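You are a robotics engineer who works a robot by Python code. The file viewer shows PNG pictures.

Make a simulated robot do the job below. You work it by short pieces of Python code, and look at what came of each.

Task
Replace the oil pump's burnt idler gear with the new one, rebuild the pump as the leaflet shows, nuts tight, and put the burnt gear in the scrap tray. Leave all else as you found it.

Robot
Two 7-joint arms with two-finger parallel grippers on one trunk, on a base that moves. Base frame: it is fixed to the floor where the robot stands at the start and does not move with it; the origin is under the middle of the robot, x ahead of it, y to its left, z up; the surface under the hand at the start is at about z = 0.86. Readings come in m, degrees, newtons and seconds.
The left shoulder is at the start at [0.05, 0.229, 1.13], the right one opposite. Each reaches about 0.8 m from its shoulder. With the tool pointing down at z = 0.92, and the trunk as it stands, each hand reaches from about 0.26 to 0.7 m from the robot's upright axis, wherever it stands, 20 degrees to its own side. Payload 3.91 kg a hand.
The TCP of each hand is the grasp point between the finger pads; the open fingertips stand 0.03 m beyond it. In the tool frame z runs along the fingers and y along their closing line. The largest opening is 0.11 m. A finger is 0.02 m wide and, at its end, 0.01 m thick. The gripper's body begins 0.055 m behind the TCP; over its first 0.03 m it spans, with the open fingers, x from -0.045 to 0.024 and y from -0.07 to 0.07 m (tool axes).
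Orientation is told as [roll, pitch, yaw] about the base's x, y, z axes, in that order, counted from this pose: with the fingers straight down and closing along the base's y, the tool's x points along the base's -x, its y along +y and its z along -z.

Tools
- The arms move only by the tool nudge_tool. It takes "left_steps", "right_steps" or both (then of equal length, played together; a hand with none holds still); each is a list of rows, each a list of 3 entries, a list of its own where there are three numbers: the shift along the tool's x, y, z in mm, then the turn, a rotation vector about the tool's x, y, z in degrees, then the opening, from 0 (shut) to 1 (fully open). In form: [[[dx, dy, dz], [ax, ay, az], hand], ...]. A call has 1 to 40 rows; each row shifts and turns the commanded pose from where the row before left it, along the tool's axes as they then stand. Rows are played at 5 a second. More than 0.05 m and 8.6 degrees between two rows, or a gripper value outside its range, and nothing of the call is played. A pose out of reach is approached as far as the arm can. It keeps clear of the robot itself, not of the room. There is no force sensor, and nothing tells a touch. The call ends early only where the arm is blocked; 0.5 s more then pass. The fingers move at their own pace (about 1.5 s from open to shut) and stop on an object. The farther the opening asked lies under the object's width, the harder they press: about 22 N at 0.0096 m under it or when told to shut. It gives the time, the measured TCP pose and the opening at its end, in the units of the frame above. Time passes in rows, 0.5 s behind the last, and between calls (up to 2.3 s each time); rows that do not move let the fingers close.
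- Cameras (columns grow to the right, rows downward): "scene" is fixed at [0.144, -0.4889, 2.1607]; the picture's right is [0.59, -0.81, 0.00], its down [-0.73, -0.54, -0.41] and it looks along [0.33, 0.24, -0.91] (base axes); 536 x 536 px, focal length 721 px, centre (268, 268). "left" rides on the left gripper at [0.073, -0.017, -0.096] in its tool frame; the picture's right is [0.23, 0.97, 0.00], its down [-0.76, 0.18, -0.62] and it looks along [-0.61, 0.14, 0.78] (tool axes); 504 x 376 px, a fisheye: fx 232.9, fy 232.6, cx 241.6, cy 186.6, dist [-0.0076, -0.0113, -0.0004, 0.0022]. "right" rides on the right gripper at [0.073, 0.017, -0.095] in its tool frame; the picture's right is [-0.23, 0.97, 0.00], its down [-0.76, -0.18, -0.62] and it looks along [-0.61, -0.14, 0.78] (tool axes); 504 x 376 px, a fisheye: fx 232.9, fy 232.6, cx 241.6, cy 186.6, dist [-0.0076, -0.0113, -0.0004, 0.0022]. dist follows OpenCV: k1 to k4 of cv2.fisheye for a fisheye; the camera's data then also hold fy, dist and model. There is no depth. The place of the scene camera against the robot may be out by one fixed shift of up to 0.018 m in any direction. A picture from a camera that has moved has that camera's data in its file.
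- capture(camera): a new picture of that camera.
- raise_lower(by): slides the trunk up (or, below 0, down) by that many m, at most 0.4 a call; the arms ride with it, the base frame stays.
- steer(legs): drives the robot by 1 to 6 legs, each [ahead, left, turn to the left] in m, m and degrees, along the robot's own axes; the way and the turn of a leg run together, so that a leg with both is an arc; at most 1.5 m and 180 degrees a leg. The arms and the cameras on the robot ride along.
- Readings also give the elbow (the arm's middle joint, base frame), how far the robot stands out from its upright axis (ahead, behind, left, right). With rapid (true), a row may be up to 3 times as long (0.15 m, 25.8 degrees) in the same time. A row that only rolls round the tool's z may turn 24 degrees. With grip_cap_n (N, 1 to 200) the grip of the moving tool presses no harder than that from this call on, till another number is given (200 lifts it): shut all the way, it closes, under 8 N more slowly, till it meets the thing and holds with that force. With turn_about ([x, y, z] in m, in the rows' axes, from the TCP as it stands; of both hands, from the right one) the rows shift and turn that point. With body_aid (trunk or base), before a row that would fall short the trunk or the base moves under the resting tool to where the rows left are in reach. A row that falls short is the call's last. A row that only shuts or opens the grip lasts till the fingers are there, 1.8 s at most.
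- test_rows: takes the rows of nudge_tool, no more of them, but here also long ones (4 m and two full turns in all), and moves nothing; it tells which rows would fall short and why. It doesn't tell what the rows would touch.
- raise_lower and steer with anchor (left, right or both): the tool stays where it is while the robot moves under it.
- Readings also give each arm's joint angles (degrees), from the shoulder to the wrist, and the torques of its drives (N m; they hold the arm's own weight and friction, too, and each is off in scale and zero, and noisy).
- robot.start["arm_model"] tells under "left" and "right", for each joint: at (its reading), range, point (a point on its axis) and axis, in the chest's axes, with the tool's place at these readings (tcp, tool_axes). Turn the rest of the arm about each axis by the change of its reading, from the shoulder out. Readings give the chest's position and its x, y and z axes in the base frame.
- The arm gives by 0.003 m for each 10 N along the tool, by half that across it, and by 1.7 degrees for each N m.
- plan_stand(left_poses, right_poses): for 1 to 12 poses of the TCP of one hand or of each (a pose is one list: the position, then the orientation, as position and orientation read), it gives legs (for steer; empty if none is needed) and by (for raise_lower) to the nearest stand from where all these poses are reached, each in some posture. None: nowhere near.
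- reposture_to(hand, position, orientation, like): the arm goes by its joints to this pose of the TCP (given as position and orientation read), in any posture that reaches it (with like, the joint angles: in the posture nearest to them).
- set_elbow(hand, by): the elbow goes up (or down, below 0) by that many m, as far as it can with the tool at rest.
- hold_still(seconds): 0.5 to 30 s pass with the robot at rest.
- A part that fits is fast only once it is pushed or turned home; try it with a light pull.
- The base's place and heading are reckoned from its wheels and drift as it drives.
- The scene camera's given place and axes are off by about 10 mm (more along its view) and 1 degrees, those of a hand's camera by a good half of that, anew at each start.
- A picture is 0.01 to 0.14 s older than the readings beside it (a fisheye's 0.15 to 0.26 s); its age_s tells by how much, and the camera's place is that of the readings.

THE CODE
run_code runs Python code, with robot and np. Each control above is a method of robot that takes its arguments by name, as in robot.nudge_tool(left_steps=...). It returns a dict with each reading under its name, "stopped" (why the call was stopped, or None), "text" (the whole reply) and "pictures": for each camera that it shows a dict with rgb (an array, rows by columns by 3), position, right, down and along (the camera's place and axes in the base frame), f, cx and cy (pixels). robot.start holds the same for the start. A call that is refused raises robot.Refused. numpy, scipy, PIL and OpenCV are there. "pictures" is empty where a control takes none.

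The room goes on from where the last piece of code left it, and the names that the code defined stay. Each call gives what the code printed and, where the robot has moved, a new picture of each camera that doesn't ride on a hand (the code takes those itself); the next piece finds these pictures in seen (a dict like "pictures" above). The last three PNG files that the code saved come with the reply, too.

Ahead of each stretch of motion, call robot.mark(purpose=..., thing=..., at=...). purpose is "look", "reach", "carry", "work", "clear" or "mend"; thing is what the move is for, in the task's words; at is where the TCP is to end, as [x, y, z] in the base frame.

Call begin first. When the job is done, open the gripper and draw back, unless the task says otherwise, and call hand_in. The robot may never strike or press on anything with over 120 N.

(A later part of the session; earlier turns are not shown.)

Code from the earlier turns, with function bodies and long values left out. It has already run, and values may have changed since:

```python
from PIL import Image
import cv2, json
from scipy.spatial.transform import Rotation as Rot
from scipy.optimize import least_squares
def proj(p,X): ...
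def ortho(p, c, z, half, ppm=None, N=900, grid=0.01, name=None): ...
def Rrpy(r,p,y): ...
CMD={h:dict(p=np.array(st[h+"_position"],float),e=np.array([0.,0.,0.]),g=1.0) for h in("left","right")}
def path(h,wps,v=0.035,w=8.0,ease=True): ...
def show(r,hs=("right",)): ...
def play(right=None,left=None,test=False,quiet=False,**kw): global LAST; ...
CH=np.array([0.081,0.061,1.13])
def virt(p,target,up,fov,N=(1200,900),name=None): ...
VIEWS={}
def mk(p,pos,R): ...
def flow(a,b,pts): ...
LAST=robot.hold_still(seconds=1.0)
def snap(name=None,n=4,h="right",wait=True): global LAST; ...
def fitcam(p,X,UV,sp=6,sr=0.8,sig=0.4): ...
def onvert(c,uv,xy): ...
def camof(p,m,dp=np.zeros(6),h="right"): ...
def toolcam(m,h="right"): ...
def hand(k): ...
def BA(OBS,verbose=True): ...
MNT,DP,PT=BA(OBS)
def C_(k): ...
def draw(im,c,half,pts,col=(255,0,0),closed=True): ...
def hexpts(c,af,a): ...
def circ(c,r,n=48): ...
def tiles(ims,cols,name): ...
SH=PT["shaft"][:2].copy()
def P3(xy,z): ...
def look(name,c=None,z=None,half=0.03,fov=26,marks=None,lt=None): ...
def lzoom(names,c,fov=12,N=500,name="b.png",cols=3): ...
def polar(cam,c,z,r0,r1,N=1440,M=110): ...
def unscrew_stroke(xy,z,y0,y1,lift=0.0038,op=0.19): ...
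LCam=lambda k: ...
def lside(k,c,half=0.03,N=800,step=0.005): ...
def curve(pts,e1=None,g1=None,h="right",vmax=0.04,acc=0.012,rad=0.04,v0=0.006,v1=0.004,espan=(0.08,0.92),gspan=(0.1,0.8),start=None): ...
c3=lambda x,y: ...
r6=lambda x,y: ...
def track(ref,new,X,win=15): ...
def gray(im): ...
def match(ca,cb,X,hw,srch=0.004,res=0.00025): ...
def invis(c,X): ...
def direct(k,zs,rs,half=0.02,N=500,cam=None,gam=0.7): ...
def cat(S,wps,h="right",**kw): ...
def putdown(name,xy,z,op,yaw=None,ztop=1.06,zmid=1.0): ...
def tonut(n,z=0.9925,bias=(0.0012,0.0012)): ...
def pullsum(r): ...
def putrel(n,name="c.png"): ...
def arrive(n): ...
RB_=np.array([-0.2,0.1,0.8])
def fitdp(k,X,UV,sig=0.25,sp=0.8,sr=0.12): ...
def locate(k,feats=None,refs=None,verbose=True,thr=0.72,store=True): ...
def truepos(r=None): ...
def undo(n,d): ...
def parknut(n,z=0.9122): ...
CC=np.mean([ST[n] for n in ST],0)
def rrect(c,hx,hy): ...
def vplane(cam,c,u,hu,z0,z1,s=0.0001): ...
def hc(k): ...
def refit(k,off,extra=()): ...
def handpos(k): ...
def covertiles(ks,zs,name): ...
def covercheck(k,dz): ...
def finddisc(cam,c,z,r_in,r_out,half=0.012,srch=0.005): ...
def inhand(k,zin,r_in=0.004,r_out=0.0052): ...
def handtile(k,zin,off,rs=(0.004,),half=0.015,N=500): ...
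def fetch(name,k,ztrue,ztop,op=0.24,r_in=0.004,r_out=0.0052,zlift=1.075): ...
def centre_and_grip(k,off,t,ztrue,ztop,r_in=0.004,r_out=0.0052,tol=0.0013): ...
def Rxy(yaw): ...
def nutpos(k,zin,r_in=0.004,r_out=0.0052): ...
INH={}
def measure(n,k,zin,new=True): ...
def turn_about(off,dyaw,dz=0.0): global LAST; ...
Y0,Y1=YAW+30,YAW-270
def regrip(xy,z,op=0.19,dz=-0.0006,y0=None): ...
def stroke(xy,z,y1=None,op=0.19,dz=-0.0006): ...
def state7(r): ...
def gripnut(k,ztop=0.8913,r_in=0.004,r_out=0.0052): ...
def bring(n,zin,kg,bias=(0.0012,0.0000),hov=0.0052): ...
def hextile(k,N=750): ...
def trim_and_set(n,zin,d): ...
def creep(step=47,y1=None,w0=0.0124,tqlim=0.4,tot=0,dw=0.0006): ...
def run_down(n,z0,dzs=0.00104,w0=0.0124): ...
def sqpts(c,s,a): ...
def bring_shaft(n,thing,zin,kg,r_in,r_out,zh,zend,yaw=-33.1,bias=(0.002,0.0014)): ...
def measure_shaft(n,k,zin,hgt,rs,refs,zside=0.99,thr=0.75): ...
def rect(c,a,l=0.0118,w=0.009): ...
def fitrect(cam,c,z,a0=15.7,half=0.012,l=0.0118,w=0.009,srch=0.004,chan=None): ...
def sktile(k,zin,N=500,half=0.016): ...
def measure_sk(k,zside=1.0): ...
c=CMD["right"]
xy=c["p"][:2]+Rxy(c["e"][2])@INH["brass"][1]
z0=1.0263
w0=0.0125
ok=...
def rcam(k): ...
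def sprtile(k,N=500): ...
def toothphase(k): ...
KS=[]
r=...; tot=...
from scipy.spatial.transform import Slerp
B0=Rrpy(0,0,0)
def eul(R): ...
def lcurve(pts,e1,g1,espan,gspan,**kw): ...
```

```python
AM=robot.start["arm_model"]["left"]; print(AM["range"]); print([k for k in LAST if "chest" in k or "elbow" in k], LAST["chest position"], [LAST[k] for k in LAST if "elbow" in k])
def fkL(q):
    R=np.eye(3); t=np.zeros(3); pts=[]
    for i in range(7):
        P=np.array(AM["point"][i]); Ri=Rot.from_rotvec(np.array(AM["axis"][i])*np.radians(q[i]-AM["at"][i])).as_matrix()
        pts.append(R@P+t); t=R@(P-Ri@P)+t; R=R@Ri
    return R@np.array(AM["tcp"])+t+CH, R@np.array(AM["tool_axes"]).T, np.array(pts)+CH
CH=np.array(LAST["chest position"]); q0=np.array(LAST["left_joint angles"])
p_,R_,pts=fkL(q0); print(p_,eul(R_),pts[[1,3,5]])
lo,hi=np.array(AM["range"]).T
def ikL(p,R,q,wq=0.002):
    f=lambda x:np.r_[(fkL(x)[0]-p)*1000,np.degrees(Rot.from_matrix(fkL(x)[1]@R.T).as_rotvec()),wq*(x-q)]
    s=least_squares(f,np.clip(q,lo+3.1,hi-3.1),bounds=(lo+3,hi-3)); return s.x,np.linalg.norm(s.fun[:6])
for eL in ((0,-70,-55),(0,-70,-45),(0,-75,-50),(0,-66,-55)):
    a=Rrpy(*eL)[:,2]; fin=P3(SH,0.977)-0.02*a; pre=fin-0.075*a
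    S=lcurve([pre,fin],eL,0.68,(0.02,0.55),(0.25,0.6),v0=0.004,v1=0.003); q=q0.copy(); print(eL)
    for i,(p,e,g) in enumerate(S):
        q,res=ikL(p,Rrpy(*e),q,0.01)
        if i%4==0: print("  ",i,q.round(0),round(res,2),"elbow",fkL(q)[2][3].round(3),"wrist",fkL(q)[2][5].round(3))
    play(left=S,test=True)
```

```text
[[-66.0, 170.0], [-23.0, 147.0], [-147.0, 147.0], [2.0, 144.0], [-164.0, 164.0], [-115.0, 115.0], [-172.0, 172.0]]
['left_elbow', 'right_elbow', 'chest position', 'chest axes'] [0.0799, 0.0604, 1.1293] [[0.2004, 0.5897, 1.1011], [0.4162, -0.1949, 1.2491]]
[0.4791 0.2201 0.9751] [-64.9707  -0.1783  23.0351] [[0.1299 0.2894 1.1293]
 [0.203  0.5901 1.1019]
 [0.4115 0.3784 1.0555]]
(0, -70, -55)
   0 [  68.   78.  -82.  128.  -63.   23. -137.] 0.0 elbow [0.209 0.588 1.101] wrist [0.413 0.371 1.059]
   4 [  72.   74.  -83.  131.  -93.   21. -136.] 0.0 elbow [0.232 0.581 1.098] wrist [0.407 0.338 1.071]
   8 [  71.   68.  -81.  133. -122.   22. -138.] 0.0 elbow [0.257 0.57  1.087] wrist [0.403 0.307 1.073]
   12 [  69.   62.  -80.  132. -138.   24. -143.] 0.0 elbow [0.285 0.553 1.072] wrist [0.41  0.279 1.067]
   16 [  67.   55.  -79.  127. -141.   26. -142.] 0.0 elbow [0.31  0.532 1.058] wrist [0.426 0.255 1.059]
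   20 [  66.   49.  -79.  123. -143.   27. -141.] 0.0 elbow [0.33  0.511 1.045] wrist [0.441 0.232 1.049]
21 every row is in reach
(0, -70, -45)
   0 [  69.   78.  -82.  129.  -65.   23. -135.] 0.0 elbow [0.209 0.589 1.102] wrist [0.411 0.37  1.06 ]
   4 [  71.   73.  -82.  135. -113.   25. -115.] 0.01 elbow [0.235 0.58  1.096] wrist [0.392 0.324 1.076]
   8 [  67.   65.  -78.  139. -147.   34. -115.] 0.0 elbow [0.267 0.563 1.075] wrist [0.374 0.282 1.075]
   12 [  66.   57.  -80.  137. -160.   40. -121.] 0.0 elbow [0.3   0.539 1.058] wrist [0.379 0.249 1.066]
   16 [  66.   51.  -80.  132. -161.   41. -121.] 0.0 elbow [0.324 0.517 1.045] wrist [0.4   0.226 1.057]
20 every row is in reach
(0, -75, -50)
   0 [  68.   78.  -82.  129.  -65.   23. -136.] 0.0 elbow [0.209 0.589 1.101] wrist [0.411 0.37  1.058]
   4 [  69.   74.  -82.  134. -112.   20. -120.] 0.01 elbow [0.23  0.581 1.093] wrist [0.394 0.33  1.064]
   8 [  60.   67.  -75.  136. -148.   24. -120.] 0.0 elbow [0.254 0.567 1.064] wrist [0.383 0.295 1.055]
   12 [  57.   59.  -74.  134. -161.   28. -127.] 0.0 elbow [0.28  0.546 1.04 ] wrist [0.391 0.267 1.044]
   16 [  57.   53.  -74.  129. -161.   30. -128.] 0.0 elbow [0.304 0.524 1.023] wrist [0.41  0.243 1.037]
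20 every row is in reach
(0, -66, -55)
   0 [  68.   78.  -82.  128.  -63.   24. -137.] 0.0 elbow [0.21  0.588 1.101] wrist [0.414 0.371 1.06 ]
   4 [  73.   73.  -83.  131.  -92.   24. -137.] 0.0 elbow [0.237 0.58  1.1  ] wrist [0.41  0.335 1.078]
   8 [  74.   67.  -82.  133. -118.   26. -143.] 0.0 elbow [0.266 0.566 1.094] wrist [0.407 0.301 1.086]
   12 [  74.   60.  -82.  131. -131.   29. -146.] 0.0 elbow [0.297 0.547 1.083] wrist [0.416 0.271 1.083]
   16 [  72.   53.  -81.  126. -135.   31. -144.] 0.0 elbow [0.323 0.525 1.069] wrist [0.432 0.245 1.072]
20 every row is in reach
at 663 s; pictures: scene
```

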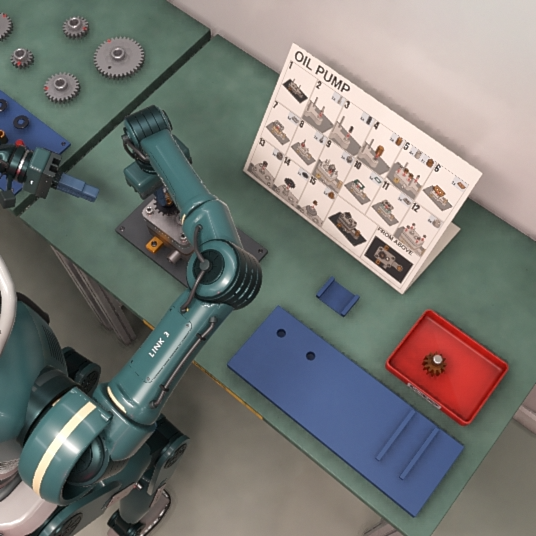

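```python
robot.mark(purpose="work",thing="brass sprocket nut",at=list(P3(SH,1.021)))
play(right=path("right",[(None,None,0.2),(P3(xy,1.0226),None,0.2),(None,(0,0,-161.1),0.2)]))
eL=(0,-70,-55); aL=Rrpy(*eL)[:,2]; finL=P3(SH,0.9775)-0.02*aL; preL=finL-0.075*aL
robot.mark(purpose="reach",thing="sprocket",at=list(finL))
r=play(left=lcurve([preL,finL],eL,0.68,(0.02,0.55),(0.25,0.6),v0=0.004,v1=0.003)); 
p=snap("hold0"); l=snap("Lhold0",4,"left",wait=False); show(LAST,("right","left"))
lcm=camof(l,MNT["left"],np.r_[(l["rd_p"]-l["cmd_p"])*1000,0,0,0],"left")
tiles([virt(rcam("hold0"),P3(SH,0.975),(0,0,1),55,(750,750)),virt(lcm,P3(SH,0.975),(0,0,1),60,(750,750))],2,"a.png")
im=ortho(rcam("hold0"),SH,0.9755,0.06,N=750); im2=ortho(rcam("hold0"),SH,0.987,0.06,N=750); draw(im2,SH,0.06,circ(SH,0.026)); tiles([im,im2],2,"b.png")
```

```text
right t 665.7 pos [0.555, 0.069, 1.0191] err mm [-1.7 -2.3 -3.5] ori [0.1, 0.0, -160.9] cmd [   0.     0.  -161.1] w 0.0223 
   q [105.7, 10.1, -97.0, 80.1, -74.0, 88.9, 49.7] tq [14.63, 1.19, 8.92, -2.45, 0.01, -0.01, 0.09]  
left t 670.3 pos [0.5456, 0.0838, 0.984] err mm [ 1.7 -2.2 -0.3] ori [0.3, -70.0, -55.4] cmd [  0. -70. -55.] w 0.0751 
   q [65.5, 48.9, -78.7, 122.6, -142.9, 27.5, -142.0] tq [10.63, 0.46, 5.57, 2.4, -0.39, -0.66, 0.01]  
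right t 670.8 pos [0.555, 0.0693, 1.0192] err mm [-1.7 -2.  -3.4] ori [0.0, -0.2, -161.3] cmd [   0.     0.  -161.1] w 0.0223 
   q [105.8, 10.1, -97.0, 80.1, -74.0, 88.8, 50.1] tq [14.39, 1.59, 9.05, -2.22, -0.01, 0.09, -0.04]  
left t 670.8 pos [0.5453, 0.0838, 0.9842] err mm [ 1.4 -2.2 -0.1] ori [0.4, -69.9, -55.6] cmd [  0. -70. -55.] w 0.0751 
   q [65.5, 48.9, -78.7, 122.6, -143.0, 27.6, -142.0] tq [11.39, 1.54, 4.99, 2.57, -0.35, -0.87, -0.06]
at 671 s; pictures: scene, a.png, b.png
```

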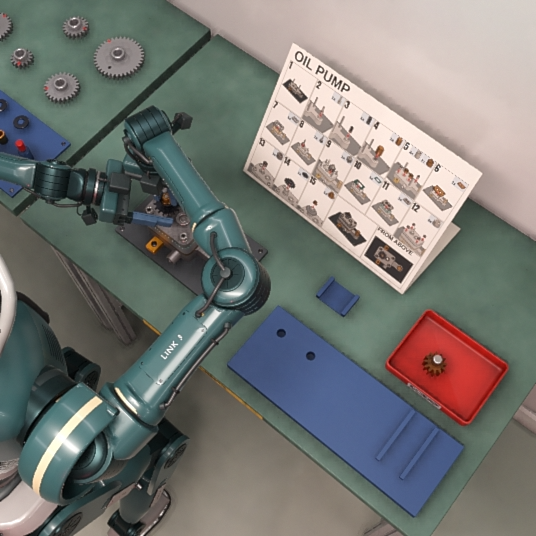

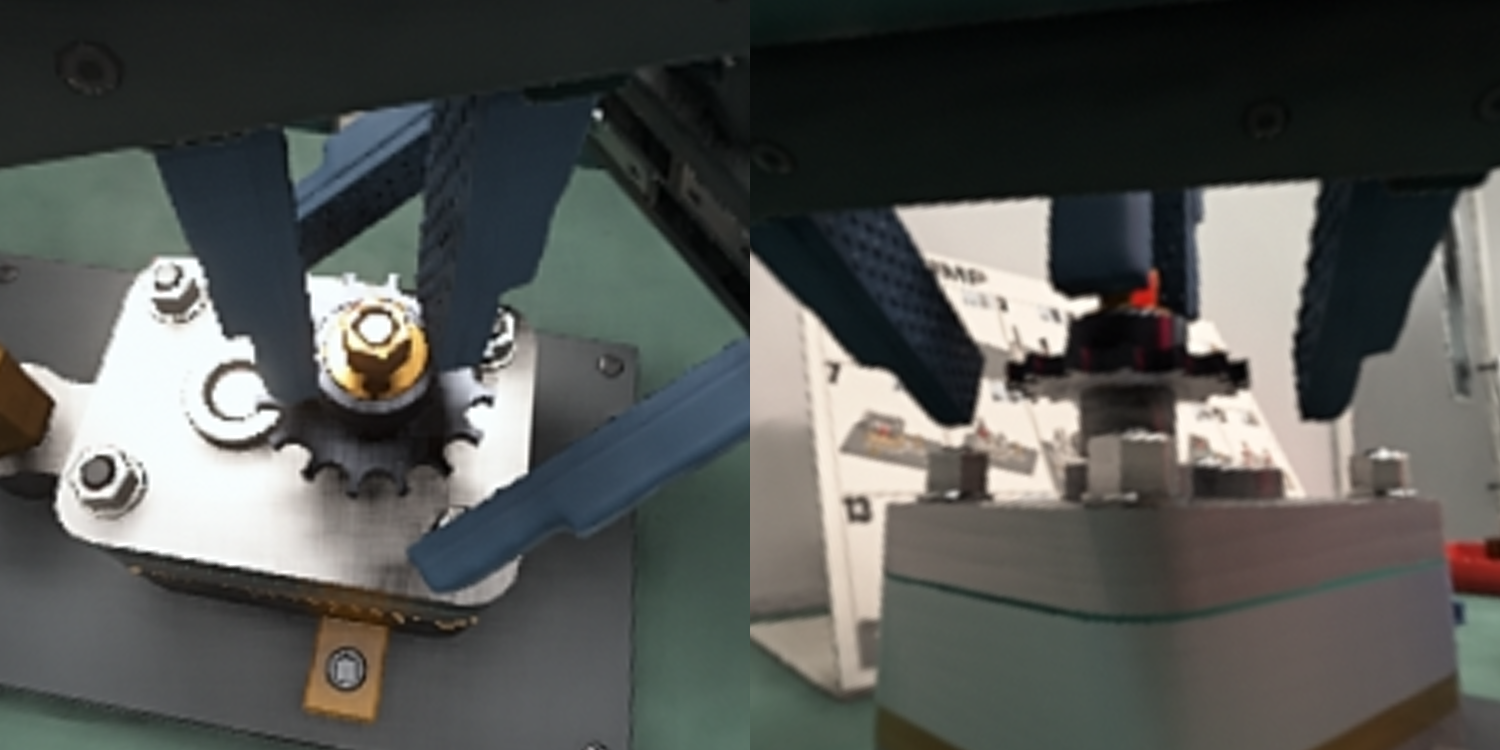

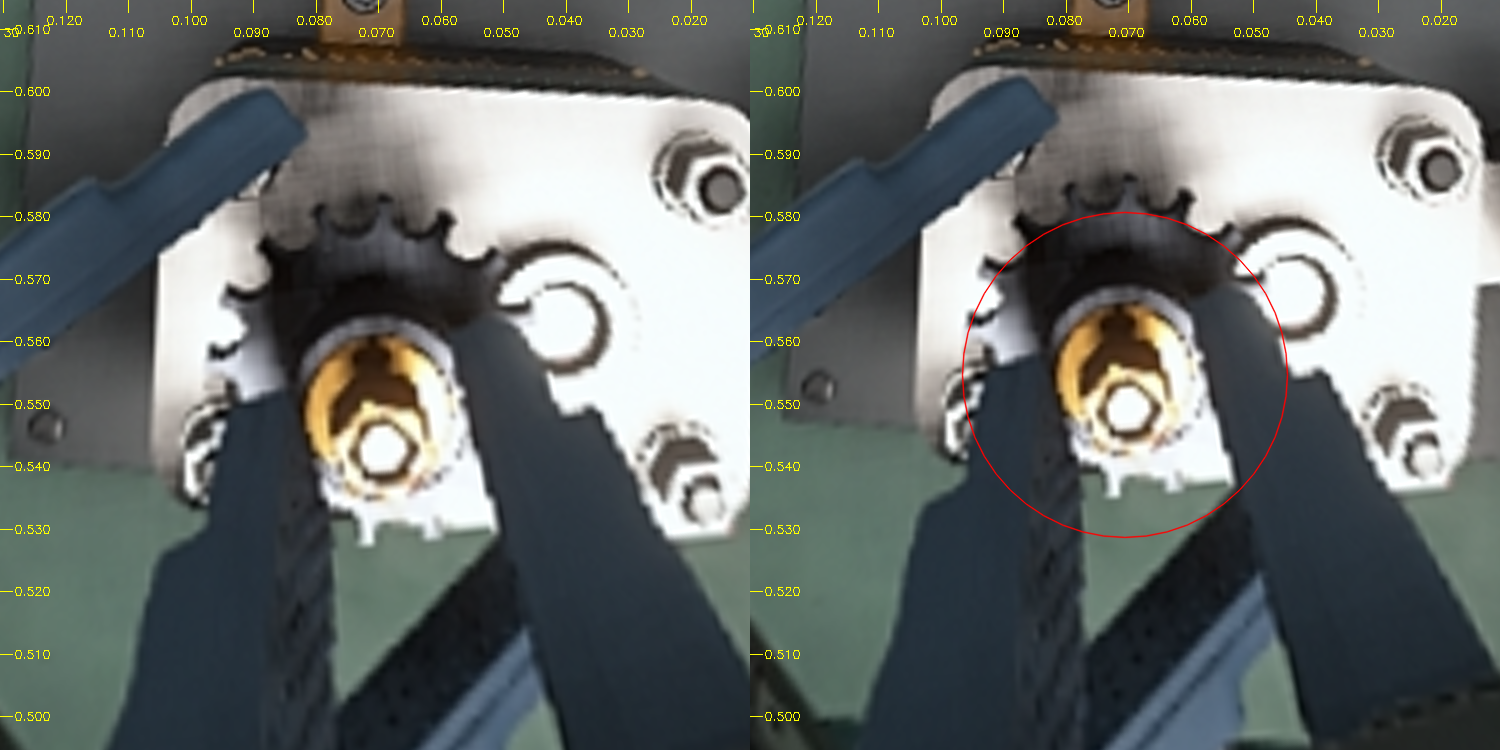

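```python
robot.mark(purpose="work",thing="sprocket",at=list(finL))
r=play(left=path("left",[(None,None,0.0)]))
wl=r["left_gripper_width"]
if 0.047<wl<0.056:
    robot.mark(purpose="work",thing="brass sprocket nut",at=list(P3(SH,1.020)))
    r=play(right=path("right",[(None,None,0.0)])); snap("hold1",2); print("teeth",toothphase("hold1"))
    if abs(r["right_gripper_width"]-w0)<0.0004:
        hit,tot=creep(step=20,tot=0,w0=w0,y1=-281.1)
p=snap("hold2"); l=snap("Lhold2",4,"left",wait=False); show(LAST,("right","left")); print("teeth",toothphase("hold2"))
lcm=camof(l,MNT["left"],np.r_[(l["rd_p"]-l["cmd_p"])*1000,0,0,0],"left")
tiles([virt(rcam("hold2"),P3(SH,0.975),(0,0,1),45,(750,750)),virt(lcm,P3(SH,0.975),(0,0,1),45,(750,750))],2,"a.png")
tiles([sprtile(k) for k in ("hold0","hold1","hold2") if k in VIEWS],3,"b.png")
```

```text
left t 671.9 pos [0.5452, 0.0837, 0.9841] err mm [ 1.3 -2.3 -0.2] ori [0.5, -70.0, -55.7] cmd [  0. -70. -55.] w 0.0539 
   q [65.4, 48.9, -78.7, 122.7, -143.0, 27.6, -142.0] tq [11.17, 1.05, 5.4, 2.61, -0.34, -0.72, -0.03]  
right t 672.7 pos [0.5541, 0.0699, 1.0195] err mm [-2.6 -1.4 -3.1] ori [-0.1, -0.2, -161.3] cmd [   0.     0.  -161.1] w 0.0125 
   q [105.7, 10.1, -97.0, 80.1, -73.9, 88.7, 50.1] tq [14.22, 2.61, 8.46, -2.42, -0.27, 0.41, 0.02]  
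teeth (np.float64(21.134975246780876), np.float64(12.913436899304884))
yaw -181.1 total 20 tq7 0.17 w 0.0125 lag 0.2 pull 22.8 z 1.0194
yaw -201.1 total 40 tq7 0.21 w 0.0126 lag 0.2 pull 24.0 z 1.0194
yaw -221.1 total 60 tq7 0.25 w 0.0126 lag 0.5 pull 24.3 z 1.0194
yaw -241.1 total 80 tq7 0.23 w 0.0134 lag 0.4 pull 24.8 z 1.0205
right t 676.2 pos [0.5553, 0.0689, 1.0205] err mm [-1.4 -2.4 -2.1] ori [-0.2, -0.1, 119.1] cmd [   0.     0.  -241.1] w 0.0134 
   q [110.8, 9.2, -104.0, 80.1, -67.9, 83.6, 128.0] tq [15.54, 1.6, 9.4, -3.41, -0.12, 0.21, 0.13]  
left t 676.2 pos [0.5452, 0.0836, 0.9841] err mm [ 1.3 -2.4 -0.2] ori [0.6, -69.9, -56.0] cmd [  0. -70. -55.] w 0.0539 
   q [65.6, 48.9, -78.9, 122.6, -142.8, 27.3, -142.2] tq [10.01, 1.0, 5.76, 2.48, -0.41, -0.52, 0.03]  
teeth (np.float64(19.344618895701206), np.float64(0.931693950566773))
at 676 s; pictures: scene, a.png, b.png
```

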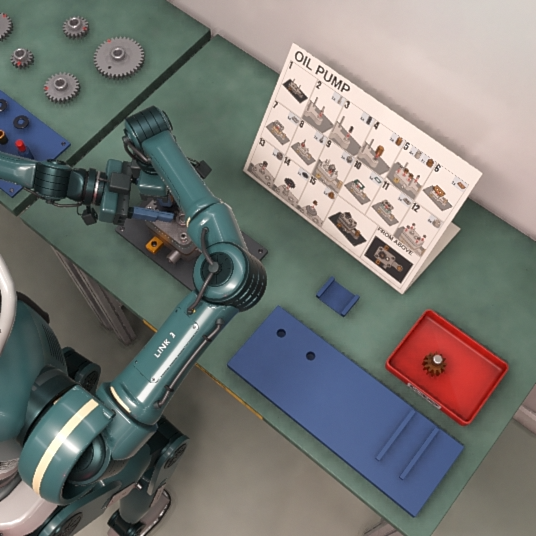

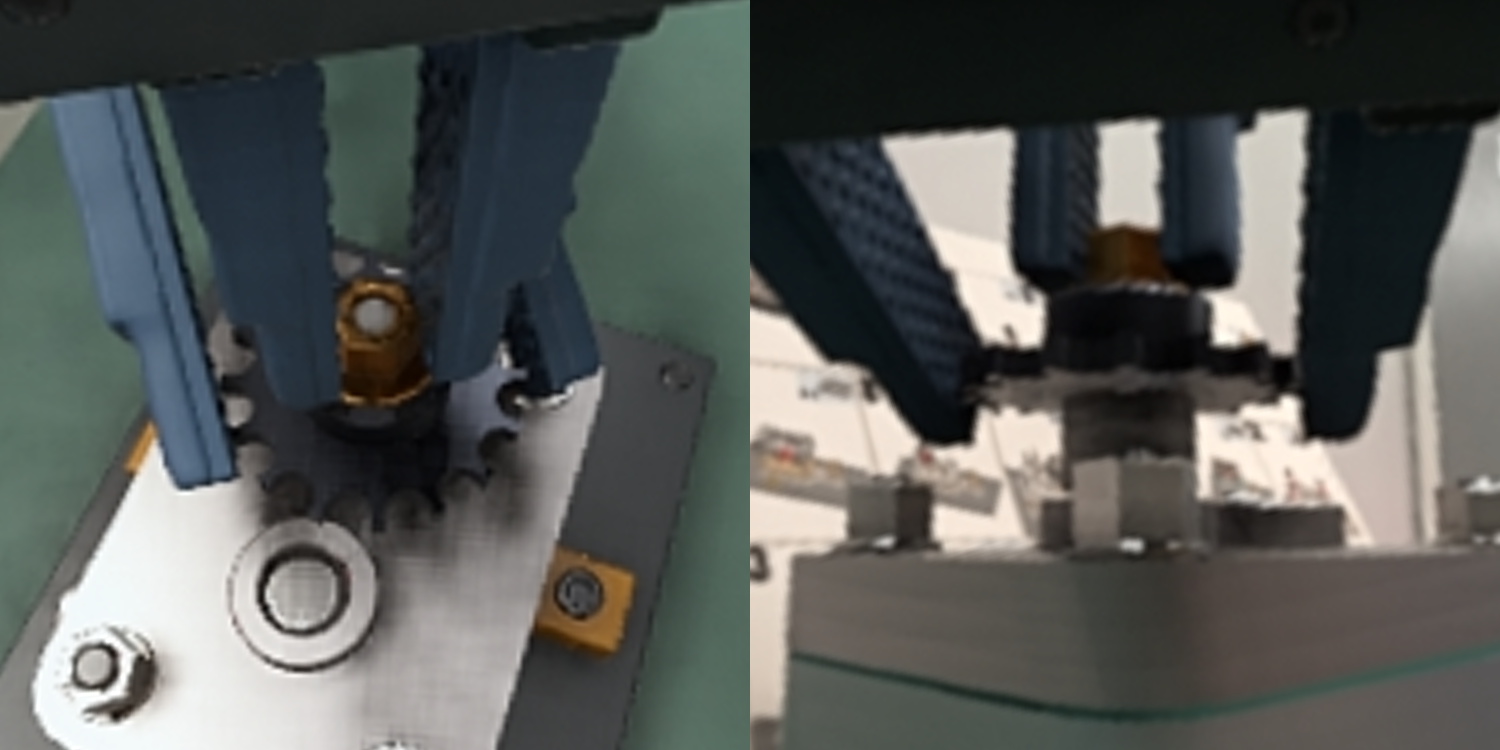

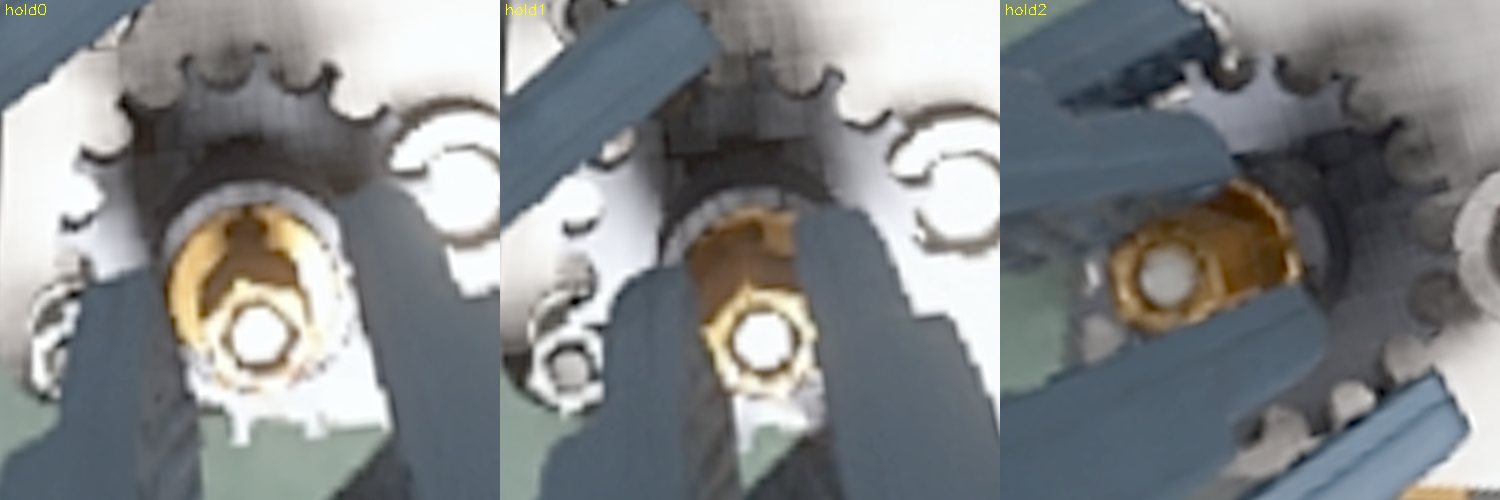

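```python
endR=np.array([0.47,-0.16,1.11]); endL=finL-0.14*aL
robot.mark(purpose="clear",thing="brass sprocket nut",at=list(endR))
play(right=path("right",[(None,None,0.24)]),left=path("left",[(None,None,0.68)]),quiet=True); show(LAST,("right","left"))
SR=curve([P3(CMD["right"]["p"],1.11),endR],g1=1.0,gspan=(0.3,0.9),v0=0.004,v1=0.005)
SL=curve([endL],g1=1.0,h="left",gspan=(0.5,1.0),v0=0.004,v1=0.004)
play(right=SR,left=SL)
p=snap("fin"); l=snap("Lfin",4,"left",wait=False); show(LAST,("right","left"))
lcm=camof(l,MNT["left"],np.r_[(l["rd_p"]-l["cmd_p"])*1000,0,0,0],"left")
tiles([virt(rcam("fin"),P3(CC,0.95),(0,0,1),30,(750,750)),virt(lcm,P3(CC,0.96),(0,0,1),36,(750,750))],2,"a.png")
```

```text
right t 676.7 pos [0.5554, 0.0699, 1.0215] err mm [-1.3 -1.4 -1.1] ori [-0.2, -0.1, 119.1] cmd [   0.     0.  -241.1] w 0.0263 
   q [110.8, 9.2, -103.9, 80.0, -67.8, 83.7, 128.0] tq [14.63, 1.63, 8.45, -2.57, 0.0, 0.07, 0.08]  
left t 676.7 pos [0.5452, 0.0836, 0.984] err mm [ 1.3 -2.4 -0.3] ori [0.5, -70.0, -55.5] cmd [  0. -70. -55.] w 0.0752 
   q [65.0, 48.7, -78.3, 122.8, -143.7, 28.1, -141.5] tq [10.38, 0.63, 5.88, 2.96, -0.44, -0.7, -0.01]  
right t 679.3 pos [0.4692, -0.1632, 1.1086] err mm [-0.8 -3.2 -1.4] ori [0.1, -0.1, 119.3] cmd [   0.     0.  -241.1] w 0.1098 
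   q [124.9, 52.9, -100.5, 110.9, -64.1, 99.1, 118.9] tq [9.52, -2.76, 7.99, -3.18, -0.01, 0.18, -0.03]  
left t 679.3 pos [0.4687, 0.1934, 1.0315] err mm [ 0.3 -0.4 -0.7] ori [-0.2, -70.1, -54.9] cmd [  0. -70. -55.] w 0.1102 
   q [75.3, 79.8, -83.2, 140.7, -115.7, 17.9, -160.7] tq [7.34, 1.62, 4.21, 0.88, -0.07, -0.95, -0.15]  
right t 679.8 pos [0.4694, -0.1629, 1.1085] err mm [-0.6 -2.9 -1.5] ori [0.2, -0.1, 119.2] cmd [   0.     0.  -241.1] w 0.1098 
   q [124.9, 52.8, -100.5, 110.8, -64.1, 99.2, 118.9] tq [9.66, -2.72, 8.38, -3.13, 0.02, 0.08, 0.0]  
left t 679.8 pos [0.4689, 0.1934, 1.0314] err mm [ 0.5 -0.4 -0.8] ori [-0.1, -70.1, -54.9] cmd [  0. -70. -55.] w 0.1102 
   q [75.3, 79.8, -83.2, 140.6, -115.8, 18.0, -160.6] tq [7.05, 1.51, 4.55, 1.74, -0.2, -0.93, -0.07]
at 680 s; pictures: scene, a.png
```

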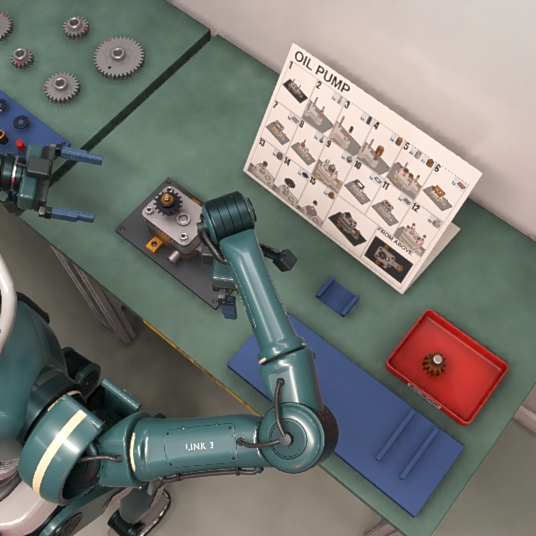

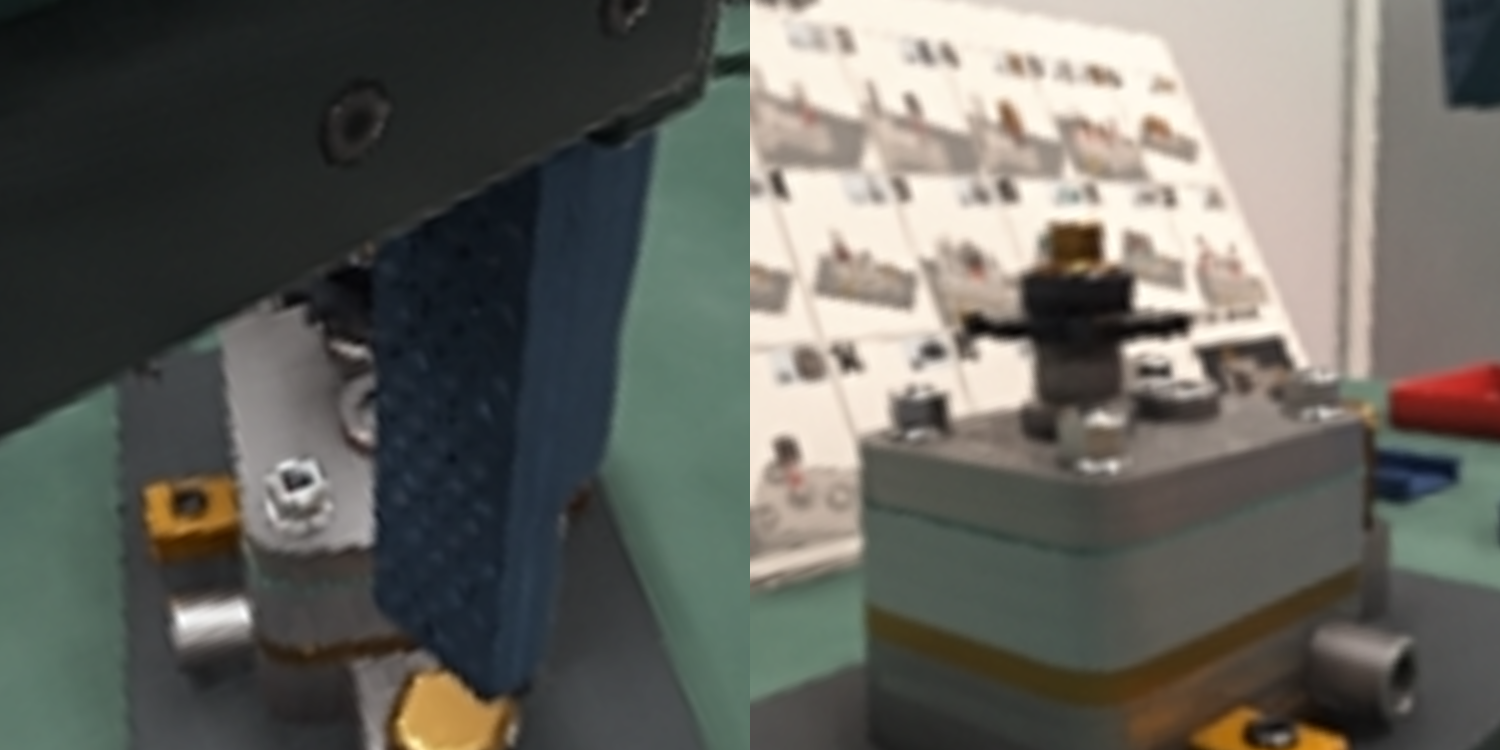

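```python
a=robot.start["pictures"]["scene"]["rgb"]
b=np.mean([robot.capture(camera="scene")["pictures"]["scene"]["rgb"].astype(float) for i in range(3)],0).astype(np.uint8)
up=lambda im,s: cv2.resize(im,None,fx=s,fy=s,interpolation=cv2.INTER_CUBIC)
tiles([up(a,1.4),up(b,1.4)],2,"a.png")
d=np.clip(np.abs(a.astype(int)-b.astype(int))*3,0,255).astype(np.uint8); Image.fromarray(up(d,1.6)).save("b.png")
tiles([up(a[160:300,110:250],3.5),up(b[160:300,110:250],3.5),up(b[295:435,375:515],3.5)],3,"c.png")
```

```text
at 680 s; pictures: a.png, b.png, c.png
```

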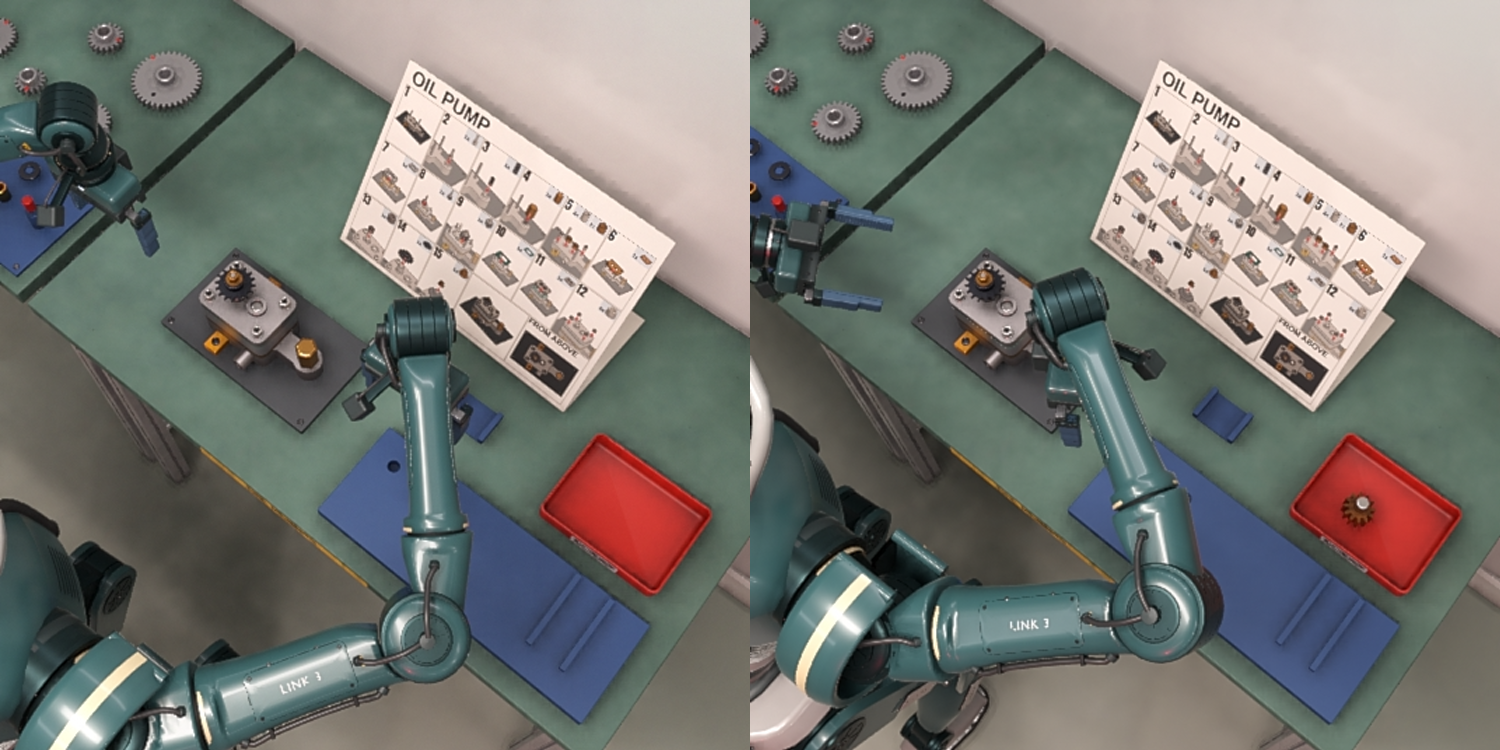

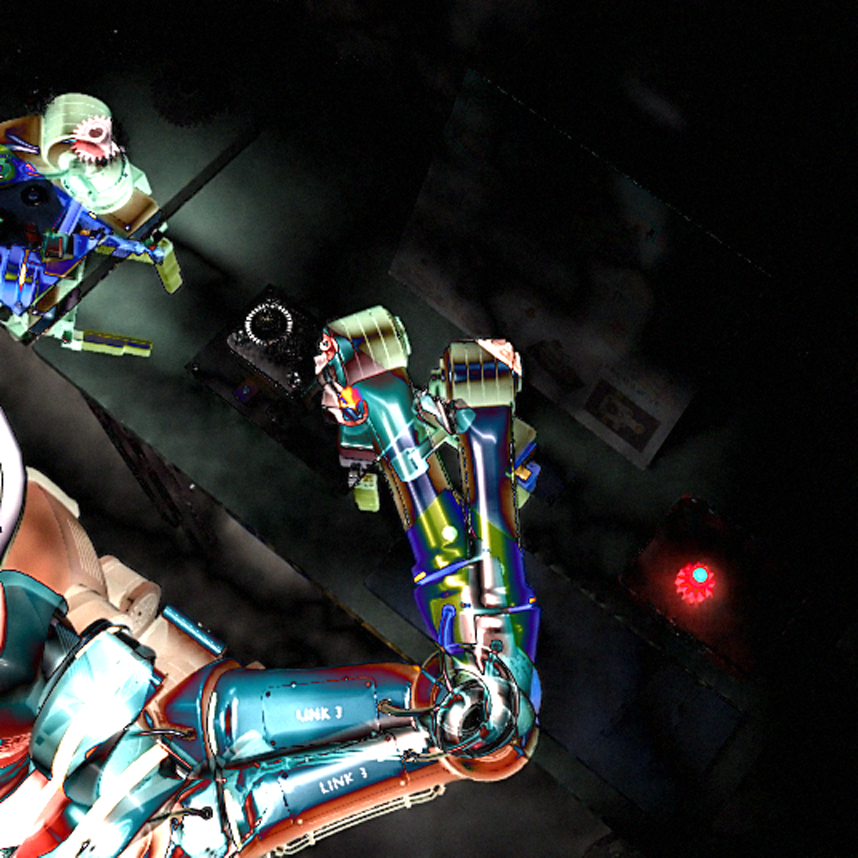

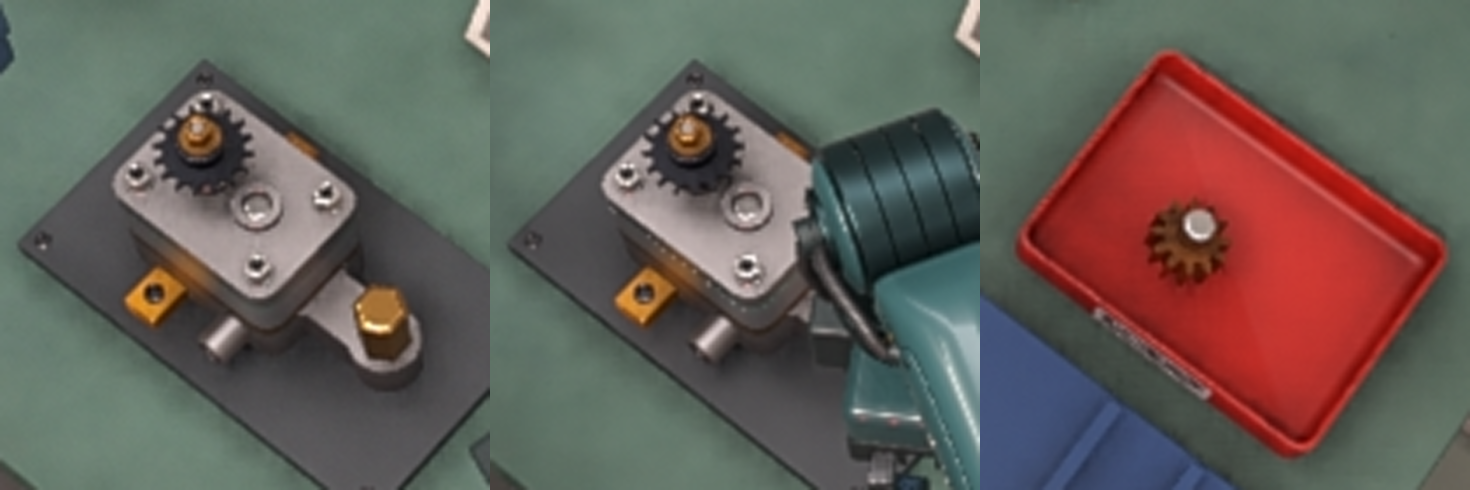

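Request:
hand_in()

```text
Handed in.
```

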